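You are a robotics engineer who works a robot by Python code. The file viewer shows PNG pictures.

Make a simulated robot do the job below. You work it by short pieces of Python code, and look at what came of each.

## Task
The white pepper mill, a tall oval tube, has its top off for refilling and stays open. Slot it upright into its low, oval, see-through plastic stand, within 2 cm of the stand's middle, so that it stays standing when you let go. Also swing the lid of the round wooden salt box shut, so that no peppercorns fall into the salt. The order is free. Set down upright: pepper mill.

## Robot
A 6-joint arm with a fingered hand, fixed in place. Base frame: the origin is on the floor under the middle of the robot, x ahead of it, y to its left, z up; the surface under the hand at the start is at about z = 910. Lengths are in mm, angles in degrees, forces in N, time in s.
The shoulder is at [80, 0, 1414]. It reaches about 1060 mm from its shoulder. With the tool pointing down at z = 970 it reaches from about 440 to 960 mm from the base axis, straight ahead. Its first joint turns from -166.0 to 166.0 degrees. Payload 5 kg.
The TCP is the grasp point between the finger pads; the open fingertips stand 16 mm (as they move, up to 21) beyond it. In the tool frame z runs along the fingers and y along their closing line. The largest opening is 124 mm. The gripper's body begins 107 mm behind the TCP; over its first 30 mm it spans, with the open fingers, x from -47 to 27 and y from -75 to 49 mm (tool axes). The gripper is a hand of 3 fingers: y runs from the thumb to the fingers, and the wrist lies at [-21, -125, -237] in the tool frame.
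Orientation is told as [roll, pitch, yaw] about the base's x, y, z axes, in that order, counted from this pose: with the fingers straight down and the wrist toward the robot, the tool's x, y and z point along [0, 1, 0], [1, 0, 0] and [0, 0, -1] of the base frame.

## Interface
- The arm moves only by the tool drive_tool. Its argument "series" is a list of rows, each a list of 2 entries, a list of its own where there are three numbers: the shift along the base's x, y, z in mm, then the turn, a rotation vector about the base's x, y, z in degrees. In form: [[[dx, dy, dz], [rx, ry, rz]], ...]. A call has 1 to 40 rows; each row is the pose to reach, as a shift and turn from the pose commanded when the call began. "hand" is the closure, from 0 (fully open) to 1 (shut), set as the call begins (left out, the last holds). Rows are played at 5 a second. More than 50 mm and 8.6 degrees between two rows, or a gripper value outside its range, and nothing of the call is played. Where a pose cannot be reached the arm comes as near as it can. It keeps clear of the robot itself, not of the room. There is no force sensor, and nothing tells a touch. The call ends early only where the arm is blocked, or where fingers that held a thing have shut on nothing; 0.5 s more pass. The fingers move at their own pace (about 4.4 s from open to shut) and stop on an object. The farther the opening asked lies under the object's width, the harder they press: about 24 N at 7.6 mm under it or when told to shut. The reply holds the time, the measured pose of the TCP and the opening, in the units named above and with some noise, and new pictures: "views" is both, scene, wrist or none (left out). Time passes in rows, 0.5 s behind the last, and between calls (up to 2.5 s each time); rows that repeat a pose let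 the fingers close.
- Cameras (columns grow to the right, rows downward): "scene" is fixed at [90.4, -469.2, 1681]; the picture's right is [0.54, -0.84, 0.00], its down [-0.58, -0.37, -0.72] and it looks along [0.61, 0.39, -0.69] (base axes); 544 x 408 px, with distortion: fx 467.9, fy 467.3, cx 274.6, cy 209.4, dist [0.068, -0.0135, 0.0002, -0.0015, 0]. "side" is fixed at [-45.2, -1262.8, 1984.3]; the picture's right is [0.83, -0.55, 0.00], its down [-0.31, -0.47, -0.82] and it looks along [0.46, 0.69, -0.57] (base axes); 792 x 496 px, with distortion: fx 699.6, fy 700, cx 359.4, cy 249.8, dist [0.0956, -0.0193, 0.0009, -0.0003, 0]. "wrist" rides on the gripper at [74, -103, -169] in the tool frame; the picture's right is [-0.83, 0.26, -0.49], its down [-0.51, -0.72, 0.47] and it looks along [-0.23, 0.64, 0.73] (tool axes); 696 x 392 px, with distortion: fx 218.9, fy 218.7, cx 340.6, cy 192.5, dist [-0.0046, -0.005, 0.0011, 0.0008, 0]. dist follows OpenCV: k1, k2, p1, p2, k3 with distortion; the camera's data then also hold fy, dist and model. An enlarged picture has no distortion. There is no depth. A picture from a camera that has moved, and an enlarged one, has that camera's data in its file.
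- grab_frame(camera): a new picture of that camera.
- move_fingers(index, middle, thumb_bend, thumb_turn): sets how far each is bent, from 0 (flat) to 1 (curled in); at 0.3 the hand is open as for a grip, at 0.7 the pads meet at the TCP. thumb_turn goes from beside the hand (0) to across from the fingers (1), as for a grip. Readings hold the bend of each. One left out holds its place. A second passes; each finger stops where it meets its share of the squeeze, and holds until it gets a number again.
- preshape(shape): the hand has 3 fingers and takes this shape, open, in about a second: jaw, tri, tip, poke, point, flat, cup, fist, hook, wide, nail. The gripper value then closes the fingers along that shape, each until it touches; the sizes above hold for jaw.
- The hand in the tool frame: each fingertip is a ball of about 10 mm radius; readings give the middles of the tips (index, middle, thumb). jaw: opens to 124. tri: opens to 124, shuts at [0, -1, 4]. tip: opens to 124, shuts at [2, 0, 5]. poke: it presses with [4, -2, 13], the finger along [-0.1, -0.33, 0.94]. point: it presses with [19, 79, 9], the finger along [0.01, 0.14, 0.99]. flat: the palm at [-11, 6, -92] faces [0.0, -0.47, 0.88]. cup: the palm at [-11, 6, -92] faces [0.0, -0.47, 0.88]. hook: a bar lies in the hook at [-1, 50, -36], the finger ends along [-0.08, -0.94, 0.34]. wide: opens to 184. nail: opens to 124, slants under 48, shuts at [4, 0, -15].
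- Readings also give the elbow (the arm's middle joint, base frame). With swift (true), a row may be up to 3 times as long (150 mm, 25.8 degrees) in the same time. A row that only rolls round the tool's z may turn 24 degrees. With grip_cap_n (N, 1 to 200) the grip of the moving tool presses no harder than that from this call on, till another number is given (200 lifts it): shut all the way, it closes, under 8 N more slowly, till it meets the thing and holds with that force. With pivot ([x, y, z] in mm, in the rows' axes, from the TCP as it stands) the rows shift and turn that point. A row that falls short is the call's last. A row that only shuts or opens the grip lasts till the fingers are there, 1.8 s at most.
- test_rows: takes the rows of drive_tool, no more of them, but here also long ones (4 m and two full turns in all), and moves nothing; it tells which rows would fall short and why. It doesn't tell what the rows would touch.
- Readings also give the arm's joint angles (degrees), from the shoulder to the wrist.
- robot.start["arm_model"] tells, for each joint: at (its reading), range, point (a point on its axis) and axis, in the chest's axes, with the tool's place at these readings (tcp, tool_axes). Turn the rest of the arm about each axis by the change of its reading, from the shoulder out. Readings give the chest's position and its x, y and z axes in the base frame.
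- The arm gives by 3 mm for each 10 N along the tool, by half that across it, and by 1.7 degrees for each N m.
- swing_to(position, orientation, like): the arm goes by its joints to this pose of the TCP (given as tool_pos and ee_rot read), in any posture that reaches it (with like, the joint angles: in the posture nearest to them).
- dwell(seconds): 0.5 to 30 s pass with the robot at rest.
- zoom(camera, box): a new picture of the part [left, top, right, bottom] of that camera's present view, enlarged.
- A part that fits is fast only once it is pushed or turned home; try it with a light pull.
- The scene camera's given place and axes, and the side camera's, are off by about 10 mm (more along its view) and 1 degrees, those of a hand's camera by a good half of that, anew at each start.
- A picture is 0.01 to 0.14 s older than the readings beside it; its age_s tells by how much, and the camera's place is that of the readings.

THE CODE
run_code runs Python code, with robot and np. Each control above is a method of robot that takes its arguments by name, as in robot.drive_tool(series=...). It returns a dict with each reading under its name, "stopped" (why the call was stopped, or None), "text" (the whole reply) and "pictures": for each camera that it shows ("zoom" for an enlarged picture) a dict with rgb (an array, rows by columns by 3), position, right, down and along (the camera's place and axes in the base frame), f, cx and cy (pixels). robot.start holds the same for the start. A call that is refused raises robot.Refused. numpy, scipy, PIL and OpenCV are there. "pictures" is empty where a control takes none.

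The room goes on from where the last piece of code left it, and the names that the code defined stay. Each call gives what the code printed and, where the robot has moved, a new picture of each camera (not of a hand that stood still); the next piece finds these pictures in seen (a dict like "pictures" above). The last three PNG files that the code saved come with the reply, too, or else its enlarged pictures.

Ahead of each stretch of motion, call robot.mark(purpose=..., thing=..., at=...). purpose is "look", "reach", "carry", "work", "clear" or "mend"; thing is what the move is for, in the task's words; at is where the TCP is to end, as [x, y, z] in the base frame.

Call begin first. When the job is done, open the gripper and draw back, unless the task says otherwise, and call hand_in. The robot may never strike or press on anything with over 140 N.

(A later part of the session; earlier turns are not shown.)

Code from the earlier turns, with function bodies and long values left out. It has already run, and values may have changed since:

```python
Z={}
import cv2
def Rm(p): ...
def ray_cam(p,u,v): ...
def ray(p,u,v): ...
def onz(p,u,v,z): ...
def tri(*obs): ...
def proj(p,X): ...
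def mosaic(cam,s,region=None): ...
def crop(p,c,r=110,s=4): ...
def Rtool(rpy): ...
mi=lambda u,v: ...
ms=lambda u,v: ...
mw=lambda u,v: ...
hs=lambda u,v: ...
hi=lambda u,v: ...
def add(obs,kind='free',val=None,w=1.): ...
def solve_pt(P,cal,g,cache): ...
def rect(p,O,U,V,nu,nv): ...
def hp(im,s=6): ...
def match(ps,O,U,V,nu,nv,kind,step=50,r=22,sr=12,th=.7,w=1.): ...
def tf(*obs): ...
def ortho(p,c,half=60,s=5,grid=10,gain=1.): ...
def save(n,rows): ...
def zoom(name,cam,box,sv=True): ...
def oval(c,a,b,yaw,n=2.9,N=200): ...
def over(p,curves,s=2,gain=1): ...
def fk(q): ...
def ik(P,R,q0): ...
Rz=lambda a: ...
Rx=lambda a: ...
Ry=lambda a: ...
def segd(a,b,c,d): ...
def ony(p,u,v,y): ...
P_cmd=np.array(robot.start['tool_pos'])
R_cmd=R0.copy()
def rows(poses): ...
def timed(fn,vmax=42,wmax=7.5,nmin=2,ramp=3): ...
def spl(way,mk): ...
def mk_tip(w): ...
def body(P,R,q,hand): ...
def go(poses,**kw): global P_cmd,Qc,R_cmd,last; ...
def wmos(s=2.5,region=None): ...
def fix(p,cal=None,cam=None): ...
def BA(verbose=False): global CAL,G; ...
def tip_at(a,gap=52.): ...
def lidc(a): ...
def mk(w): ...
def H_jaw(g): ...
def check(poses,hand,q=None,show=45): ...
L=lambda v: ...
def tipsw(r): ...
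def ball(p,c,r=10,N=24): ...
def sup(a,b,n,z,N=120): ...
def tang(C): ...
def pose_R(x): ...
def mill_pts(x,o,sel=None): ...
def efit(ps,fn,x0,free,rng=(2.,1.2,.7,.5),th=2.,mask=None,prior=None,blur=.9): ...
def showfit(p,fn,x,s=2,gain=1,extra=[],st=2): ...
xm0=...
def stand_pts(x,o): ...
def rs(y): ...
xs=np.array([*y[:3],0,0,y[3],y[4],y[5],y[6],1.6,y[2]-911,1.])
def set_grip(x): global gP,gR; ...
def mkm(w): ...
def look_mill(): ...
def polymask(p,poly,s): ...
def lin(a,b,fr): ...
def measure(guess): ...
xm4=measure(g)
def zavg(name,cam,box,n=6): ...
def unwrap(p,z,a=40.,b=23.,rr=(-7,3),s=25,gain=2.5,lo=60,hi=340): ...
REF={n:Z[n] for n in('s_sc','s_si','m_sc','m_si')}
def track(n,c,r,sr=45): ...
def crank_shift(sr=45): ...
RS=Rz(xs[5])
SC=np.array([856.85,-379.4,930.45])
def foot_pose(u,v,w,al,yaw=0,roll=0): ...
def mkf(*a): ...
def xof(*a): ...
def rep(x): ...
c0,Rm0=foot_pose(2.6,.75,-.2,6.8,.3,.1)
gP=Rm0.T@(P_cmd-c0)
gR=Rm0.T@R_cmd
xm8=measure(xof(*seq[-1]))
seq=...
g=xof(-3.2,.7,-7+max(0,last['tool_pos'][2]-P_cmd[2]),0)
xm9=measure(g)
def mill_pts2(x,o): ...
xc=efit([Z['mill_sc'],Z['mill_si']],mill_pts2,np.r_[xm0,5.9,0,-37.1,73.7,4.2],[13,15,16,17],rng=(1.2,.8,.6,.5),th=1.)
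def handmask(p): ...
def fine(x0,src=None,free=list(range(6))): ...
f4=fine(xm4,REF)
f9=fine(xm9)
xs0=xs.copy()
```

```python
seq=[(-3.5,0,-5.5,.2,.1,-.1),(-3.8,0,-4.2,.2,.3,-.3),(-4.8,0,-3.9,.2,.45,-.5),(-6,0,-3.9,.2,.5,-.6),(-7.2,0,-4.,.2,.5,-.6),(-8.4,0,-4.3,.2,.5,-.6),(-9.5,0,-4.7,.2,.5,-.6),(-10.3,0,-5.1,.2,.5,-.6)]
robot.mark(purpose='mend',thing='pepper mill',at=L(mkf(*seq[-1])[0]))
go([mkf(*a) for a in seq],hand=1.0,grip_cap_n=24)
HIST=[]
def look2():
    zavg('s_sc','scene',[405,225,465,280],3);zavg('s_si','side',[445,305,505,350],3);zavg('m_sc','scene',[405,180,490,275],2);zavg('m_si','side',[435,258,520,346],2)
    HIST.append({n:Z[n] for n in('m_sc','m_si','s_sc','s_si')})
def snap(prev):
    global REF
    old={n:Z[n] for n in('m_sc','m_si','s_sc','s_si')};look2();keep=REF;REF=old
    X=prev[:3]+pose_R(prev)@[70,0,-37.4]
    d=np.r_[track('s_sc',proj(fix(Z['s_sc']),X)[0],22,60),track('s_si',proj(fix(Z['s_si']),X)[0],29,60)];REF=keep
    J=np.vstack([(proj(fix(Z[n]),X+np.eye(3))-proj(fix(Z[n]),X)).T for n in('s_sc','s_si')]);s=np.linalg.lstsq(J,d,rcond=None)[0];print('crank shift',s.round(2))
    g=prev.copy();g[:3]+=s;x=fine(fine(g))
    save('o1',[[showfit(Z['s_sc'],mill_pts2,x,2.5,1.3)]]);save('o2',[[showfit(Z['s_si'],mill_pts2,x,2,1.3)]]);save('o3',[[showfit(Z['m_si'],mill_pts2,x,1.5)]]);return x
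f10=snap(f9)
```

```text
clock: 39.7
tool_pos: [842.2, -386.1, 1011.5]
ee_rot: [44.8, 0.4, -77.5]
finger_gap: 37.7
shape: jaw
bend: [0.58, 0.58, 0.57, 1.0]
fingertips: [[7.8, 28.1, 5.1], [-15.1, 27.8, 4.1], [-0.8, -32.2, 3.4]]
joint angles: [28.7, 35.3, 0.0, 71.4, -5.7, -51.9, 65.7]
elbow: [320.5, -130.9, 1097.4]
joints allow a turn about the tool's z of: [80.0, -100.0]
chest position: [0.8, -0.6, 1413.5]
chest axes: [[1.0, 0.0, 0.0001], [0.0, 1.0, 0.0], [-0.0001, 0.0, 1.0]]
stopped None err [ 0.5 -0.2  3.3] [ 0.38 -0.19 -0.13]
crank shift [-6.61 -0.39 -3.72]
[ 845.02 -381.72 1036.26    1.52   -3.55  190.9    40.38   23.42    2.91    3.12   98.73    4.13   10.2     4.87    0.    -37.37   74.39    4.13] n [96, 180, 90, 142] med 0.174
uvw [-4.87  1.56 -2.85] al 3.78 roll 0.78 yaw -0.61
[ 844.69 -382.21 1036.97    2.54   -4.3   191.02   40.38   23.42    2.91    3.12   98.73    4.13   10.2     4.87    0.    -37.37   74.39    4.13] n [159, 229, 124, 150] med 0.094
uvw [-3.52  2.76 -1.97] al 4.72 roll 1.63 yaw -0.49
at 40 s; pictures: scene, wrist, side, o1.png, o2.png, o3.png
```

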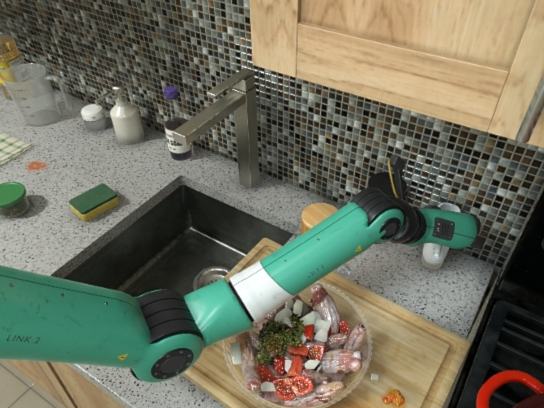

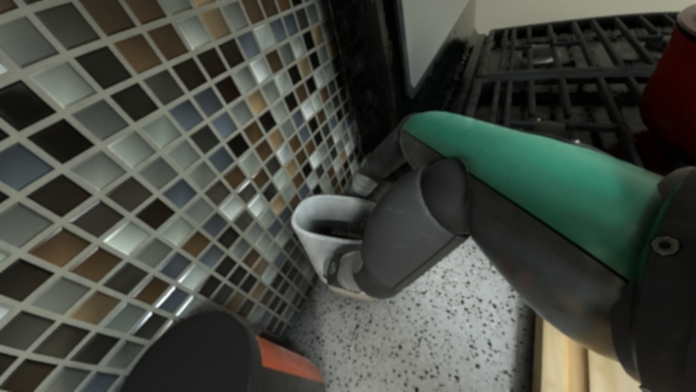

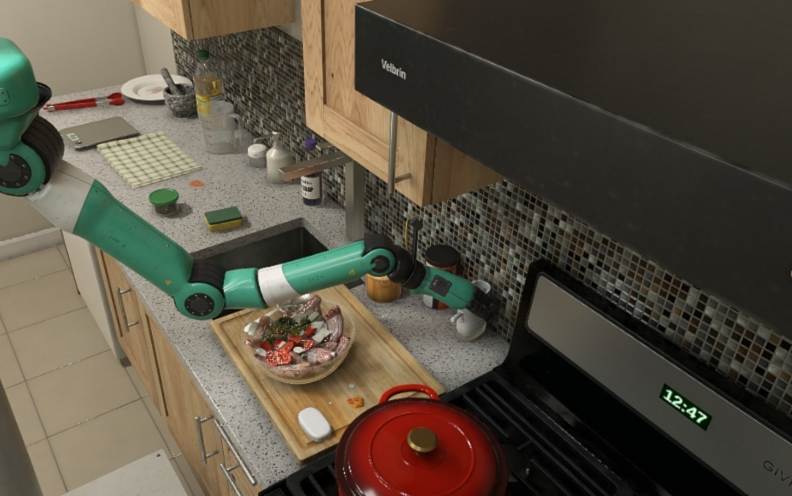

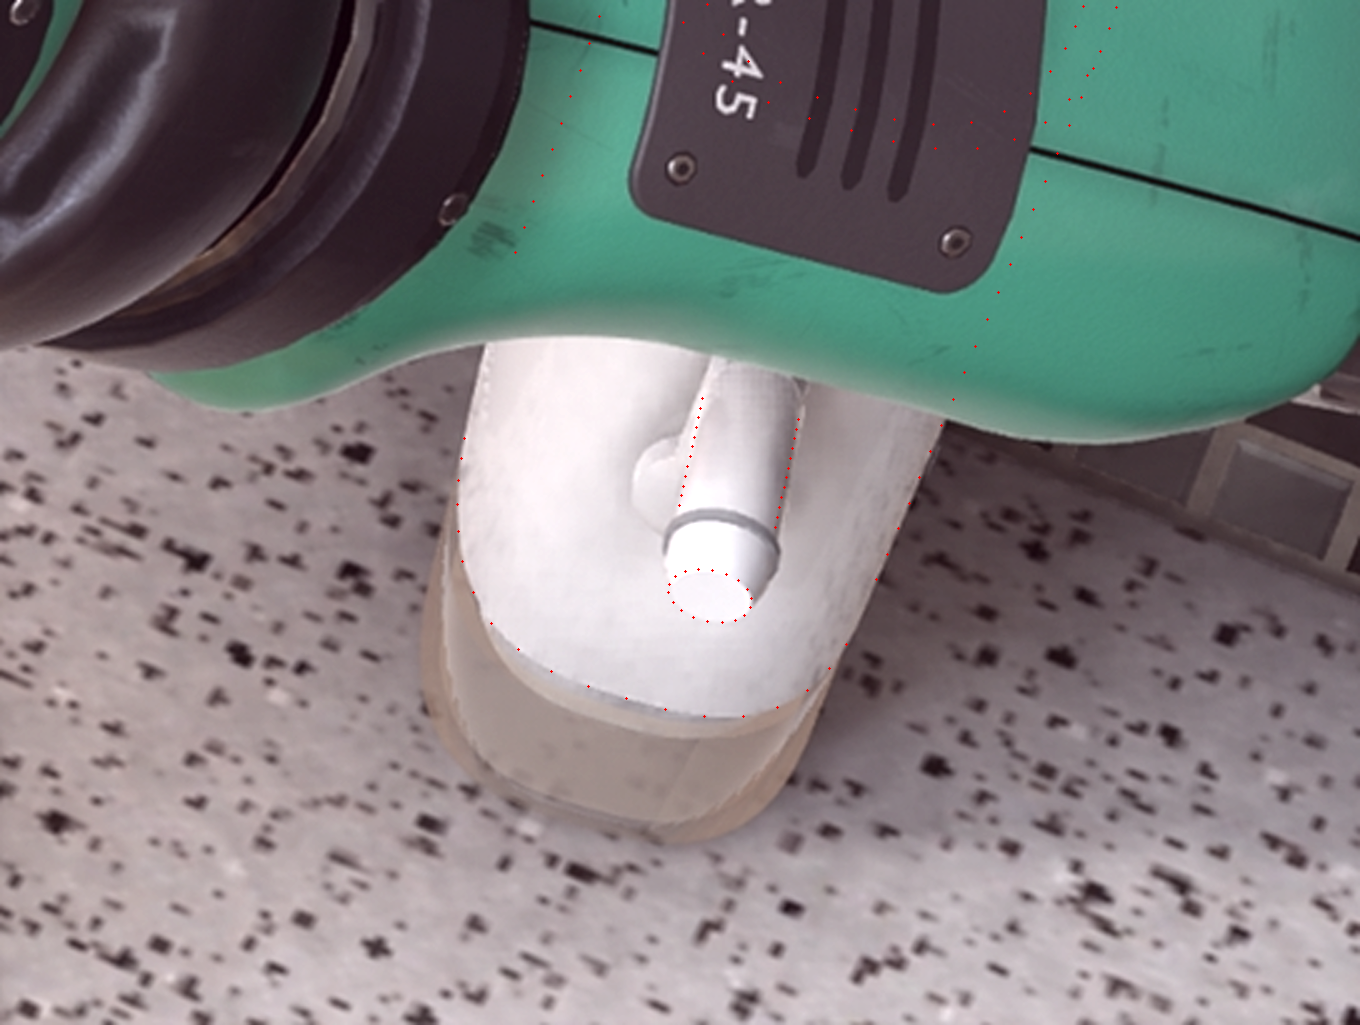

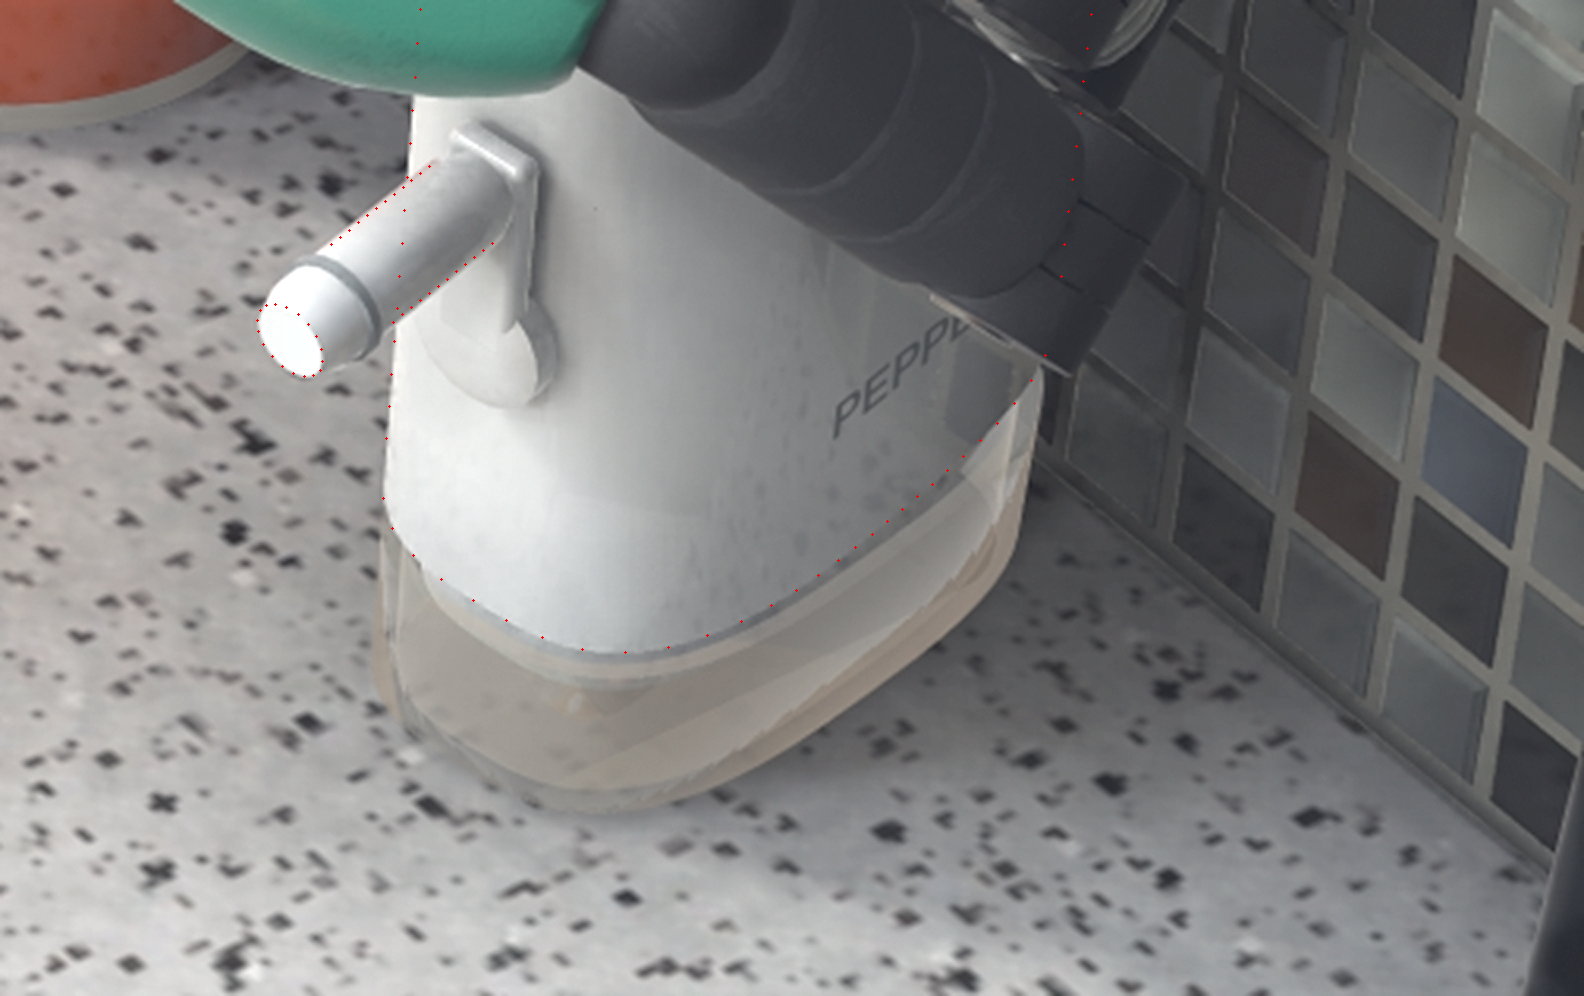

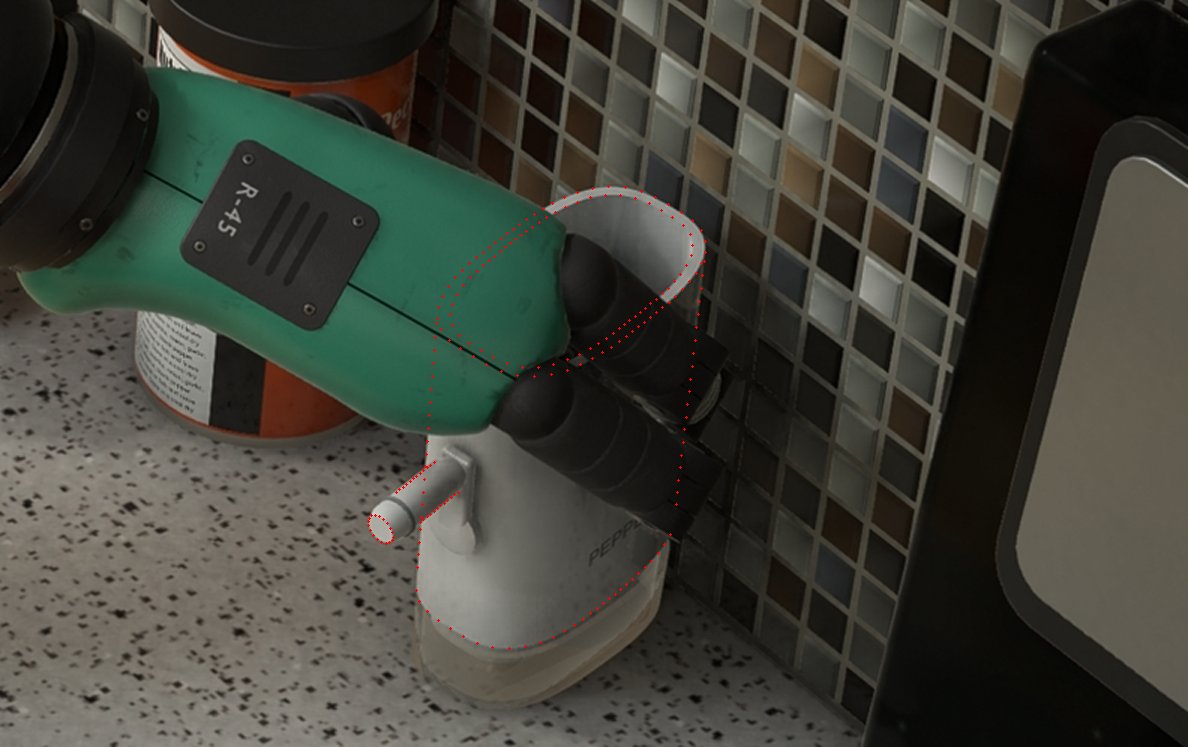

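```python
xs[:3]=xs0[:3]+RS@[-3.7,2.9,0]
save('o1',[[unwrap(Z[n],xs[2],gain=2.5,rr=(-6,6))] for n in('s_sc','s_si')])
ex=lambda p:[(lambda X,_,v:X[v][::2])(*stand_pts(xs,fix(p)['position']))]
ft=lambda x:sup(36.25,19.3,2.9,-108.9,60)@pose_R(x).T+x[:3]
save('o2',[[over(Z['s_si'],ex(Z['s_si'])+[ft(f10)],3,2)[900:1300,500:1700]],[over(Z['s_si'],[],3,2)[500:1300,500:1700]]])
MW6=wmos(4,[280,180,420,320])
save('o3',[[cv2.resize(MW6['rgb'],None,fx=2,fy=2,interpolation=cv2.INTER_CUBIC)]])
F=(ft(f10)-SC)@RS;print(np.c_[F-[-3.52,2.76,0]][np.abs(F[:,2])<1].round(1))
```

```text
[[ 19.8 -18.2  -0.9]
 [ 23.4 -17.4  -0.5]
 [ 27.1 -16.   -0.2]
 [ 30.7 -14.    0.2]
 [ 33.5 -11.3   0.5]
 [ 35.2  -7.9   0.7]
 [ 36.   -4.1   0.9]
 [ 30.9  13.4   1. ]
 [ 27.4  15.5   0.7]
 [ 23.7  16.9   0.5]
 [ 20.1  17.8   0.2]
 [ 16.8  18.4  -0.1]
 [ 13.8  18.8  -0.3]
 [ 11.1  19.   -0.5]
 [  8.7  19.1  -0.7]
 [  6.4  19.2  -0.9]]
at 40 s; pictures: o1.png, o2.png, o3.png
```

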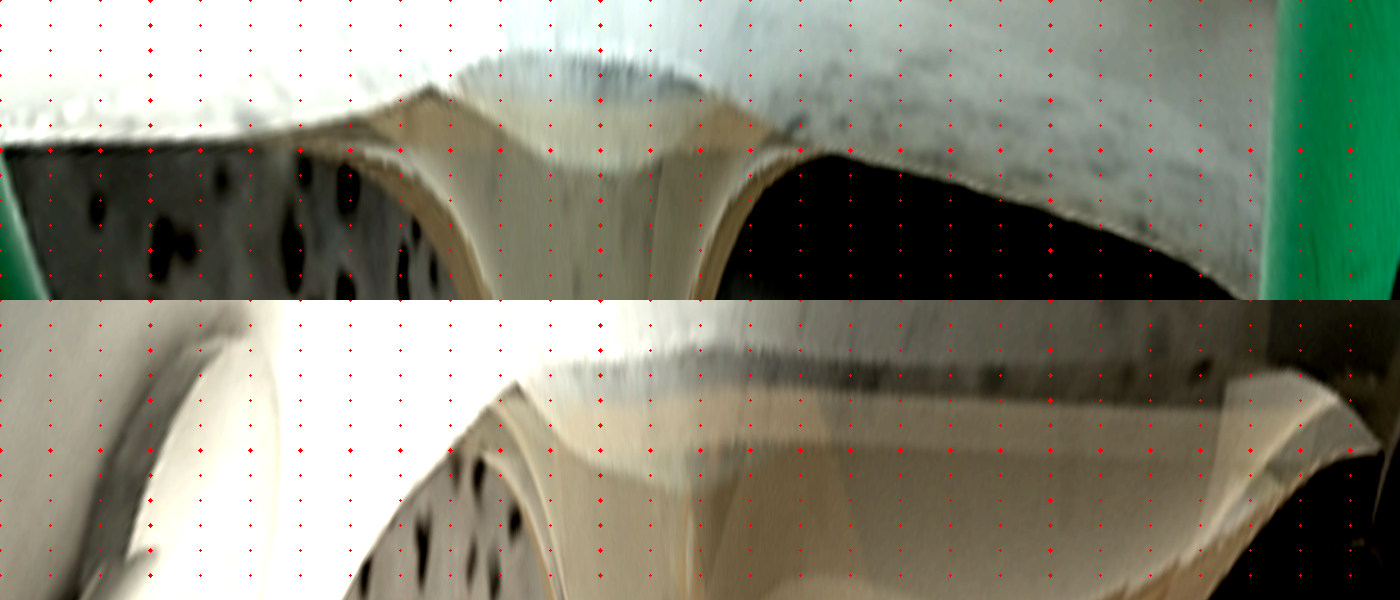

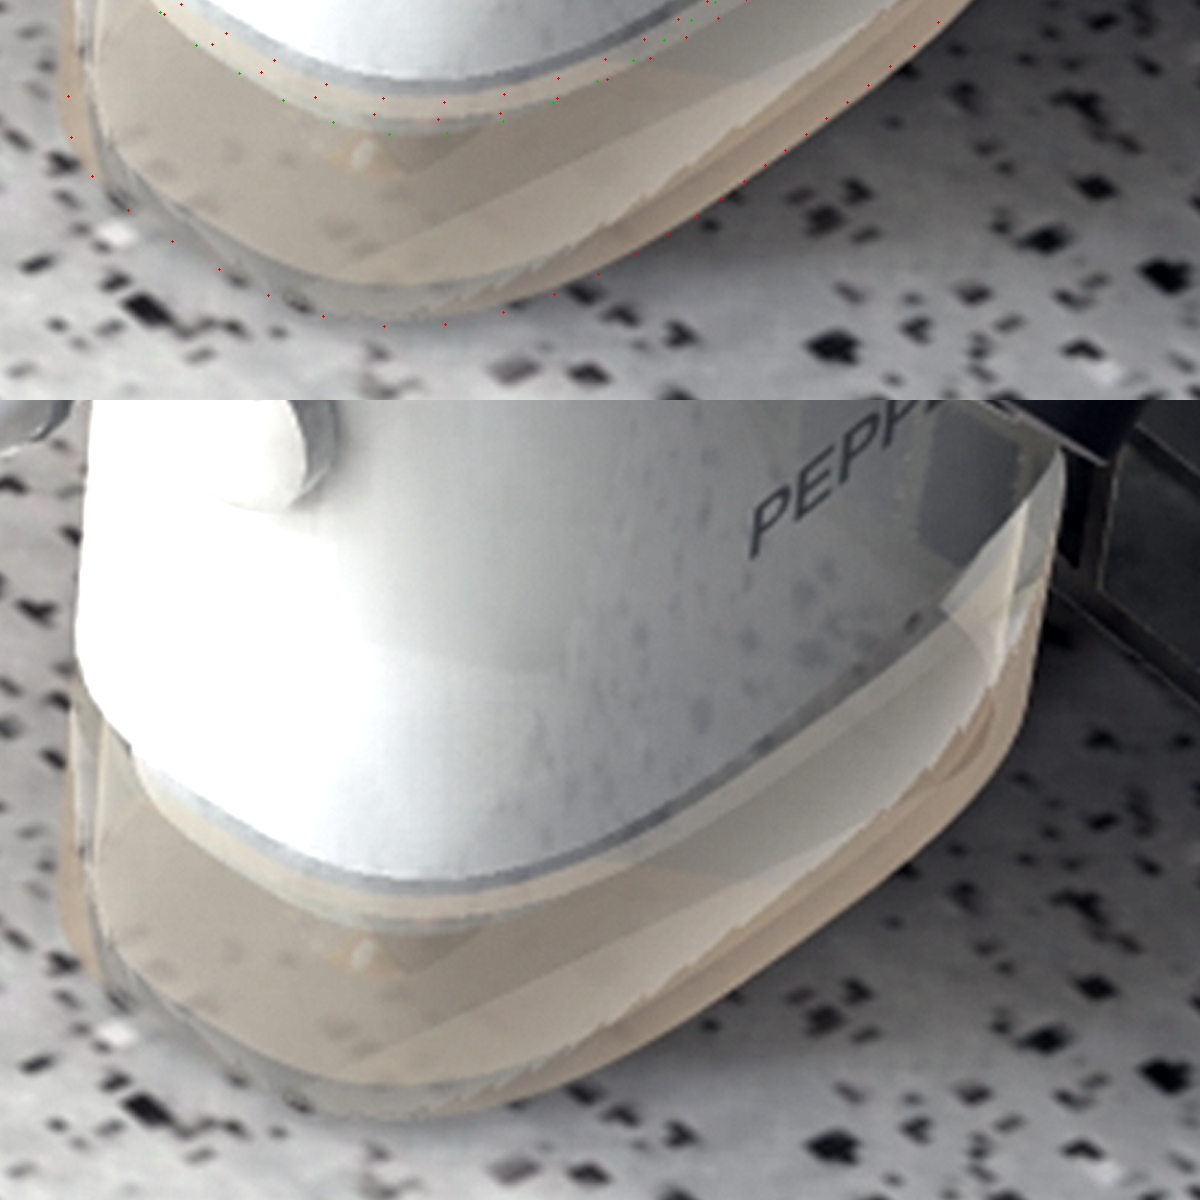

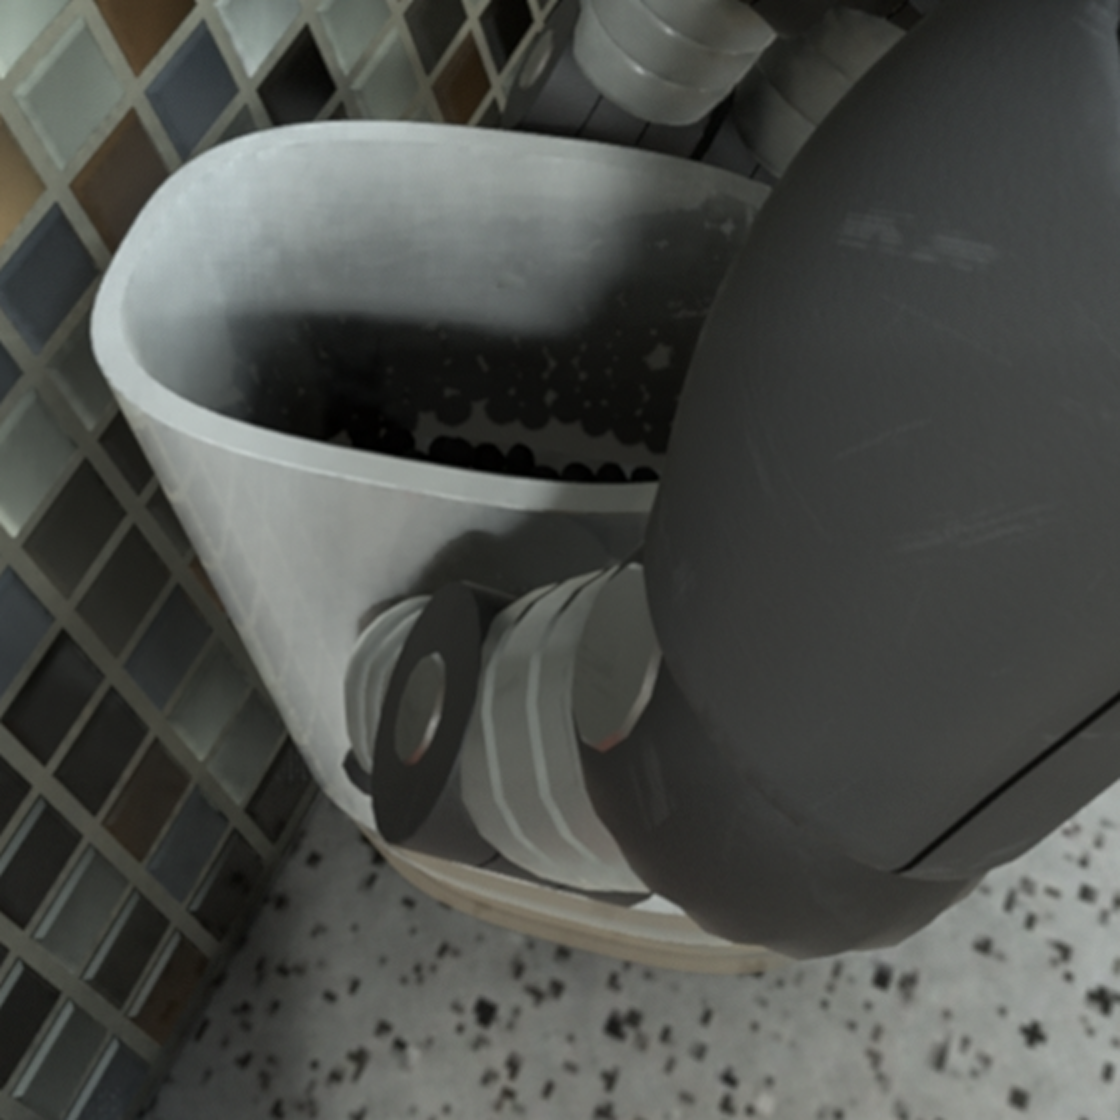

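```python
def regrip(*a):
    global gP,gR
    c0,Rm0=foot_pose(*a);gP=Rm0.T@(P_cmd-c0);gR=Rm0.T@R_cmd
regrip(-3.5,2.76,-5.0,4.7,-.5,1.63)
seq=[(-3.6,2.76,-4.3,3.9,-.5,1.63),(-3.8,2.8,-3.8,3.,-.3,1.63),(-4.,3.0,-3.4,2.2,.3,1.63),(-4.2,3.2,-3.2,1.8,1.,1.63),(-4.3,3.4,-3.3,1.7,1.6,1.63),(-4.4,3.5,-3.5,1.7,2.,1.63)]
robot.mark(purpose='work',thing='pepper mill',at=L(mkf(-4.4,3,-10.2,0)[0]))
go([mkf(*a) for a in seq])
look2();f11=fine(fine(xof(-3.7,3.2,-1,2.3,1.2,1.6)))
def views(x,su,sv,sy):
    xs[:3]=xs0[:3]+RS@[su,sv,0];xs[5]=xs0[5]+sy
    save('o1',[[showfit(Z['s_sc'],mill_pts2,x,2.5,1.3)]]);save('o2',[[showfit(Z['s_si'],mill_pts2,x,2,1.3)]]);save('o3',[[unwrap(Z[n],xs[2],gain=2.5,rr=(-6,6))] for n in('s_sc','s_si')])
views(f11,-4,2.65,-.85)
```

```text
clock: 41.4
tool_pos: [846.3, -383.9, 1013.9]
ee_rot: [42.0, 0.2, -75.2]
finger_gap: 37.7
shape: jaw
bend: [0.58, 0.58, 0.57, 1.0]
fingertips: [[8.9, 28.0, 4.8], [-15.6, 28.4, 5.3], [0.1, -33.4, 2.7]]
joint angles: [28.7, 37.1, 0.0, 69.8, -4.7, -53.7, 62.0]
elbow: [329.1, -137.3, 1107.2]
joints allow a turn about the tool's z of: [70.0, -90.0]
chest position: [0.8, -0.7, 1413.5]
chest axes: [[1.0, 0.0, 0.0001], [0.0, 1.0, 0.0001], [-0.0001, -0.0001, 1.0]]
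stopped None err [1.1 0.9 3.6] [ 0.16 -0.44 -0.32]
Traceback (most recent call last):
  File "code47", line 8, in <module>
    look2();f11=fine(fine(xof(-3.7,3.2,-1,2.3,1.2,1.6)))
                     ~~~~^^^^^^^^^^^^^^^^^^^^^^^^^^^^^^
  File "code44", line 19, in fine
    x=efit(ps,mill_pts2,x,free,rng=(1.5,1,.7,.5),mask=[handmask(p) for p in ps],th=1.,blur=1.1);rep(x);return x
                                                       ~~~~~~~~^^^
  File "code44", line 13, in handmask
    n,lab,st,_=cv2.connectedComponentsWithStats(cv2.dilate(g,np.ones((9,9))));m=(lab==1+st[1:,4].argmax()).astype(np.uint8)
                                                                                        ~~~~~~~~~~~~~~~^^
ValueError: attempt to get argmax of an empty sequence
at 41 s; pictures: scene, wrist, side, 253_zoom.png, 254_zoom.png, 255_zoom.png
```

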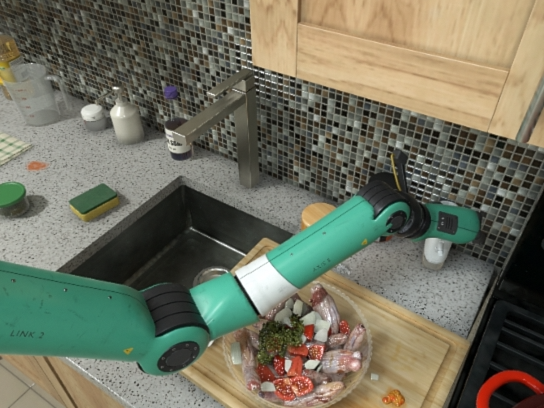

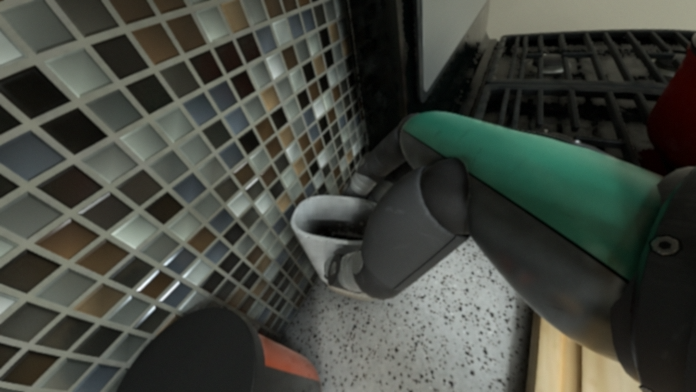

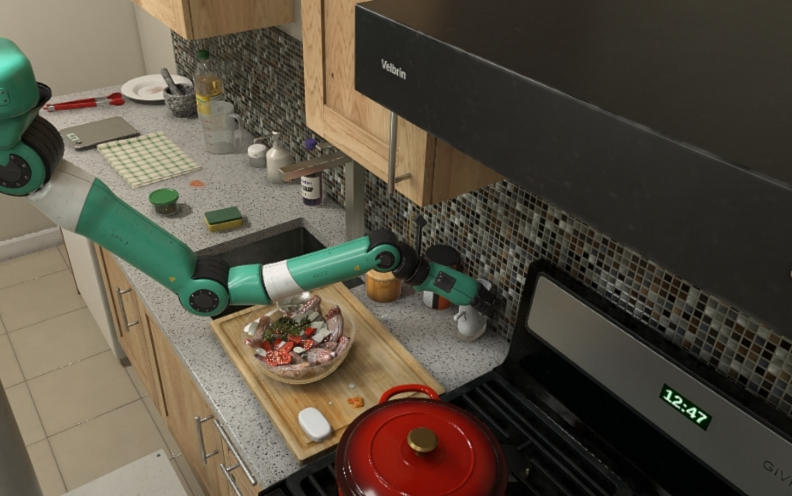

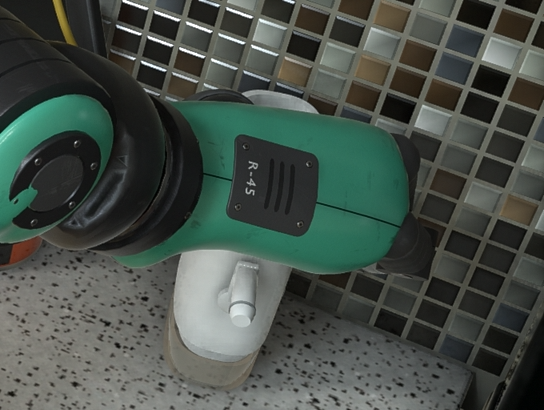

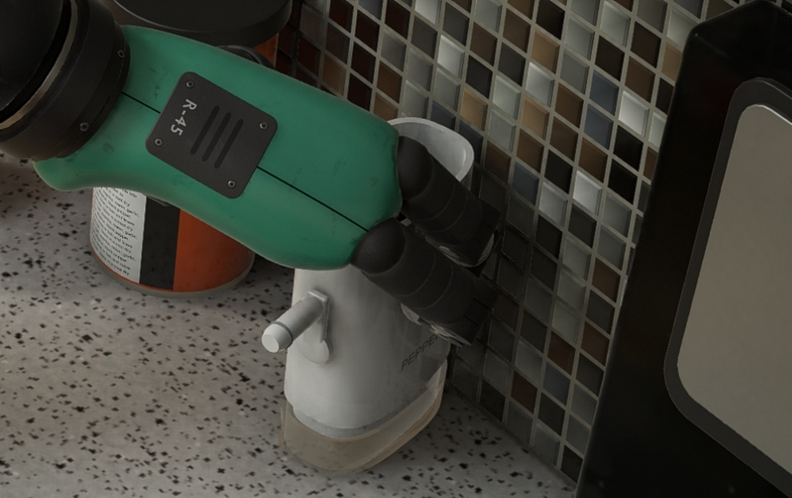

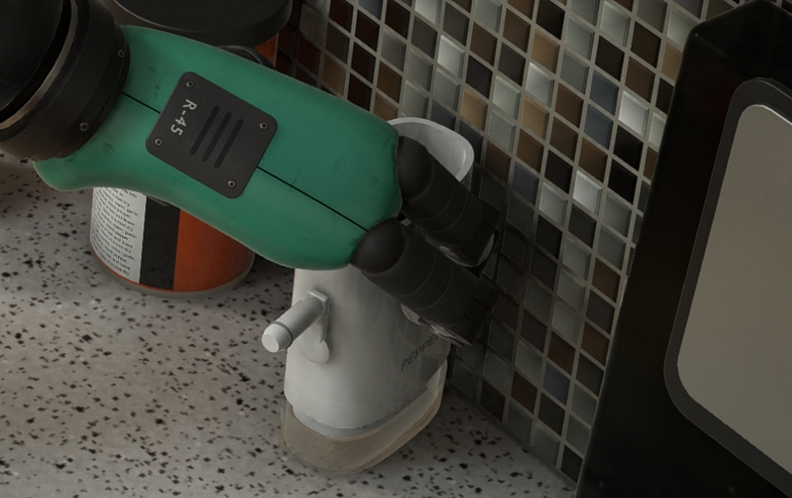

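```python
from scipy.ndimage import binary_fill_holes
def handmask(p):
    im=p['rgb'].astype(int);g=((im[...,1]-im[...,0])>25).astype(np.uint8);g=cv2.morphologyEx(g,cv2.MORPH_OPEN,np.ones((5,5)))
    n,lab,st,_=cv2.connectedComponentsWithStats(cv2.dilate(g,np.ones((9,9))));m=(lab==1+st[1:,4].argmax()) if n>1 else g>0
    m=binary_fill_holes(m);gray=cv2.cvtColor(p['rgb'],cv2.COLOR_RGB2GRAY)
    return (cv2.dilate(m.astype(np.uint8),np.ones((13,13)))>0)|(cv2.dilate(gray,np.ones((15,15)))<60)
f11=fine(fine(fine(xof(-3.7,3.2,-1,2.3,1.2,1.6))))
def views(x,su,sv,sy):
    xs[:3]=xs0[:3]+RS@[su,sv,0];xs[5]=xs0[5]+sy
    save('o1',[[showfit(Z['s_sc'],mill_pts2,x,2.5,1.3)]]);save('o2',[[showfit(Z['s_si'],mill_pts2,x,2,1.3)]]);save('o3',[[unwrap(Z[n],xs[2],gain=2.5,rr=(-6,6))] for n in('s_sc','s_si')])
views(f11,-4,2.65,-.85)
cand=np.array([(36,0),(35,-8),(32,-12.5),(29,-15),(24,-17.2),(18,-18.3),(35,8),(32,12.5),(29,15),(24,17.2),(18,18.3)])
for f in(f4,f9,f10,f11):print(((np.c_[-cand,np.full(len(cand),-108.9)]@pose_R(f).T+f[:3])[:,2]-SC[2]).round(2))
```

```text
[ 850.1  -379.95 1038.54    0.5    -1.54  194.6    40.38   23.42    2.91    3.12   98.73    4.13   10.2     4.87    0.    -37.37   74.39    4.13] n [135, 208, 119, 156] med 0.104
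uvw [-3.66  1.15 -0.77] al 1.61 roll 0.18 yaw 3.09
[ 850.09 -379.95 1038.54    0.51   -1.55  194.63   40.38   23.42    2.91    3.12   98.73    4.13   10.2     4.87    0.    -37.37   74.39    4.13] n [144, 205, 127, 156] med 0.1
uvw [-3.66  1.17 -0.77] al 1.62 roll 0.19 yaw 3.12
[ 850.08 -379.96 1038.54    0.51   -1.55  194.63   40.38   23.42    2.91    3.12   98.73    4.13   10.2     4.87    0.    -37.37   74.39    4.13] n [144, 205, 127, 156] med 0.101
uvw [-3.66  1.16 -0.76] al 1.62 roll 0.19 yaw 3.12
[-0.11 -0.16 -0.18 -0.18 -0.17 -0.15 -0.04  0.01  0.04  0.08  0.13]
[ 0.47  0.28  0.06 -0.12 -0.38 -0.67  0.57  0.52  0.43  0.24 -0.  ]
[ 0.98  0.67  0.29 -0.03 -0.5  -1.02  1.14  1.02  0.85  0.5   0.04]
[ 0.26  0.22  0.13  0.04 -0.11 -0.28  0.25  0.17  0.09 -0.05 -0.22]
at 41 s; pictures: o1.png, o2.png, o3.png
```

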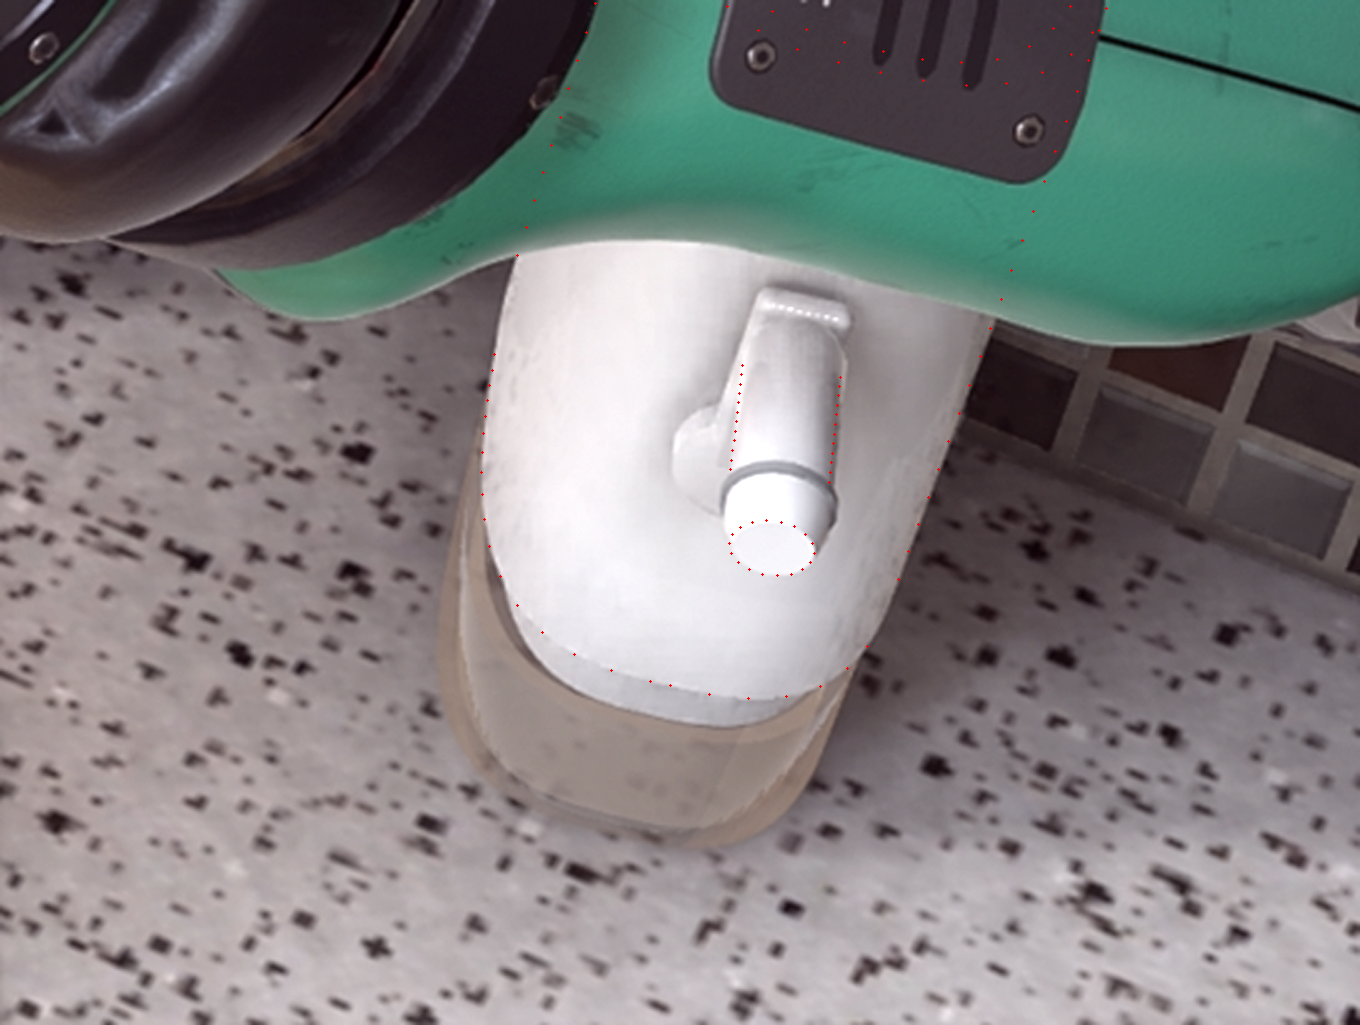

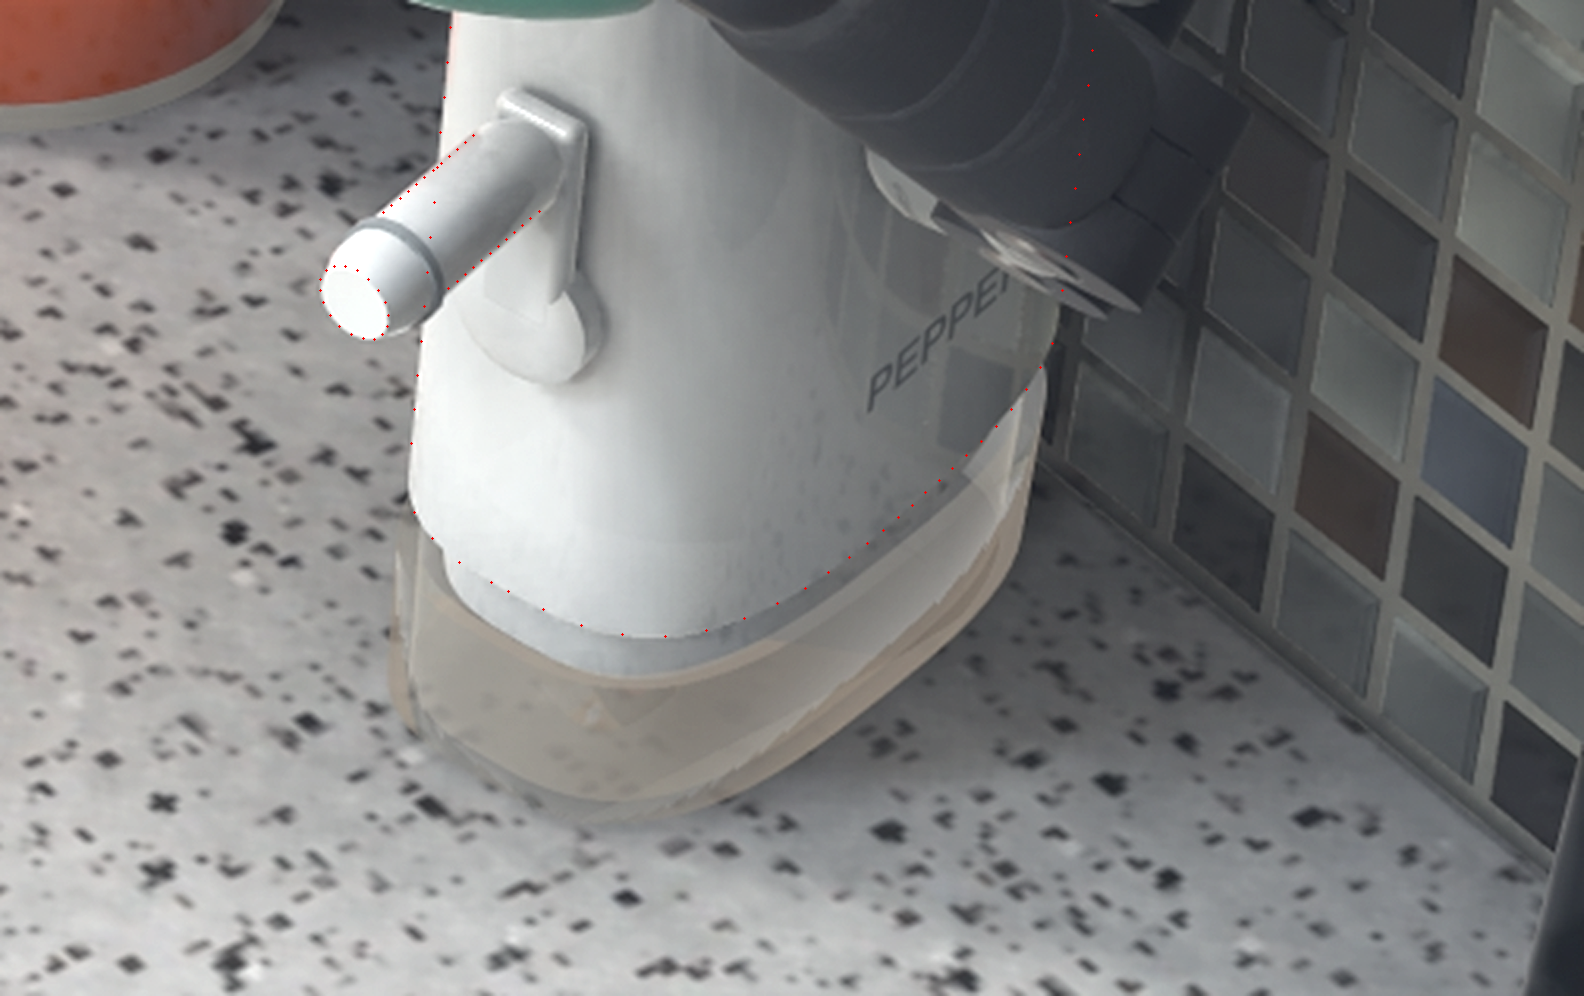

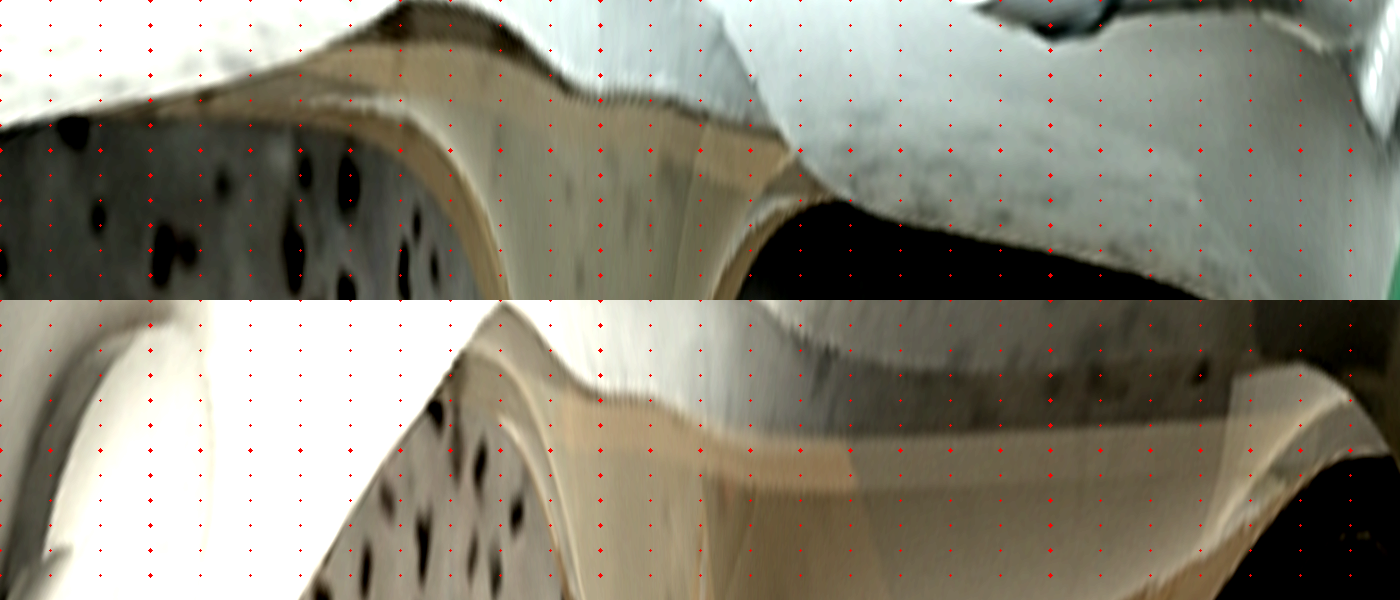

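```python
regrip(-3.66,1.16,-3.9,1.62,3.12,.19)
seq=[(-4.0,1.6,-3.3,1.62,3.12,.4),(-4.7,2.4,-2.9,1.62,3.12,.8),(-5.4,3.2,-2.9,1.62,3.12,1.3),(-6.1,3.9,-3.1,1.62,3.12,1.8),(-6.6,4.4,-3.4,1.62,3.12,2.2)]
go([mkf(*a) for a in seq])
look2();f12=fine(fine(fine(xof(-5.3,3.3,-1.4,2.3,3.1,1.6))))
def hts(f):print(((np.c_[-cand,np.full(len(cand),-108.9)]@pose_R(f).T+f[:3])[:,2]-SC[2]).round(2))
hts(f12)
def uvw(x):return RS.T@(x[:3]+pose_R(x)@[0,0,-108.9]-SC)
U=uvw(f12);print(U);views(f12,U[0]-.3,U[1]-.3,1.)
```

```text
clock: 42.6
tool_pos: [844.8, -385.9, 1013.1]
ee_rot: [41.9, 1.9, -75.0]
finger_gap: 37.4
shape: jaw
bend: [0.58, 0.58, 0.57, 1.0]
fingertips: [[8.9, 28.0, 4.8], [-15.6, 28.4, 5.3], [-0.9, -32.7, 2.6]]
joint angles: [29.2, 37.4, 0.0, 69.8, -3.1, -55.1, 61.5]
elbow: [327.8, -136.5, 1108.1]
joints allow a turn about the tool's z of: [70.0, -90.0]
chest position: [0.9, -0.6, 1413.5]
chest axes: [[1.0, 0.0, 0.0001], [0.0, 1.0, 0.0], [-0.0001, 0.0, 1.0]]
stopped None err [ 2.3 -0.8  2.5] [-0.17 -0.4  -0.19]
[ 847.37 -380.52 1038.5     1.15   -1.3   195.6    40.38   23.42    2.91    3.12   98.73    4.13   10.2     4.87    0.    -37.37   74.39    4.13] n [145, 206, 129, 157] med 0.113
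uvw [-6.66  2.45 -0.8 ] al 1.5 roll 0.87 yaw 4.09
[ 847.37 -380.53 1038.51    1.16   -1.3   195.59   40.38   23.42    2.91    3.12   98.73    4.13   10.2     4.87    0.    -37.37   74.39    4.13] n [146, 206, 129, 156] med 0.114
uvw [-6.66  2.45 -0.79] al 1.5 roll 0.88 yaw 4.08
[ 847.37 -380.52 1038.51    1.15   -1.3   195.6    40.38   23.42    2.91    3.12   98.73    4.13   10.2     4.87    0.    -37.37   74.39    4.13] n [146, 206, 129, 156] med 0.116
uvw [-6.66  2.45 -0.79] al 1.5 roll 0.87 yaw 4.09
[ 0.19  0.05 -0.09 -0.2  -0.37 -0.55  0.27  0.25  0.2   0.09 -0.06]
[-6.66169248  2.45245644 -0.79150986]
at 43 s; pictures: scene, wrist, side, o1.png, o2.png, o3.png
```

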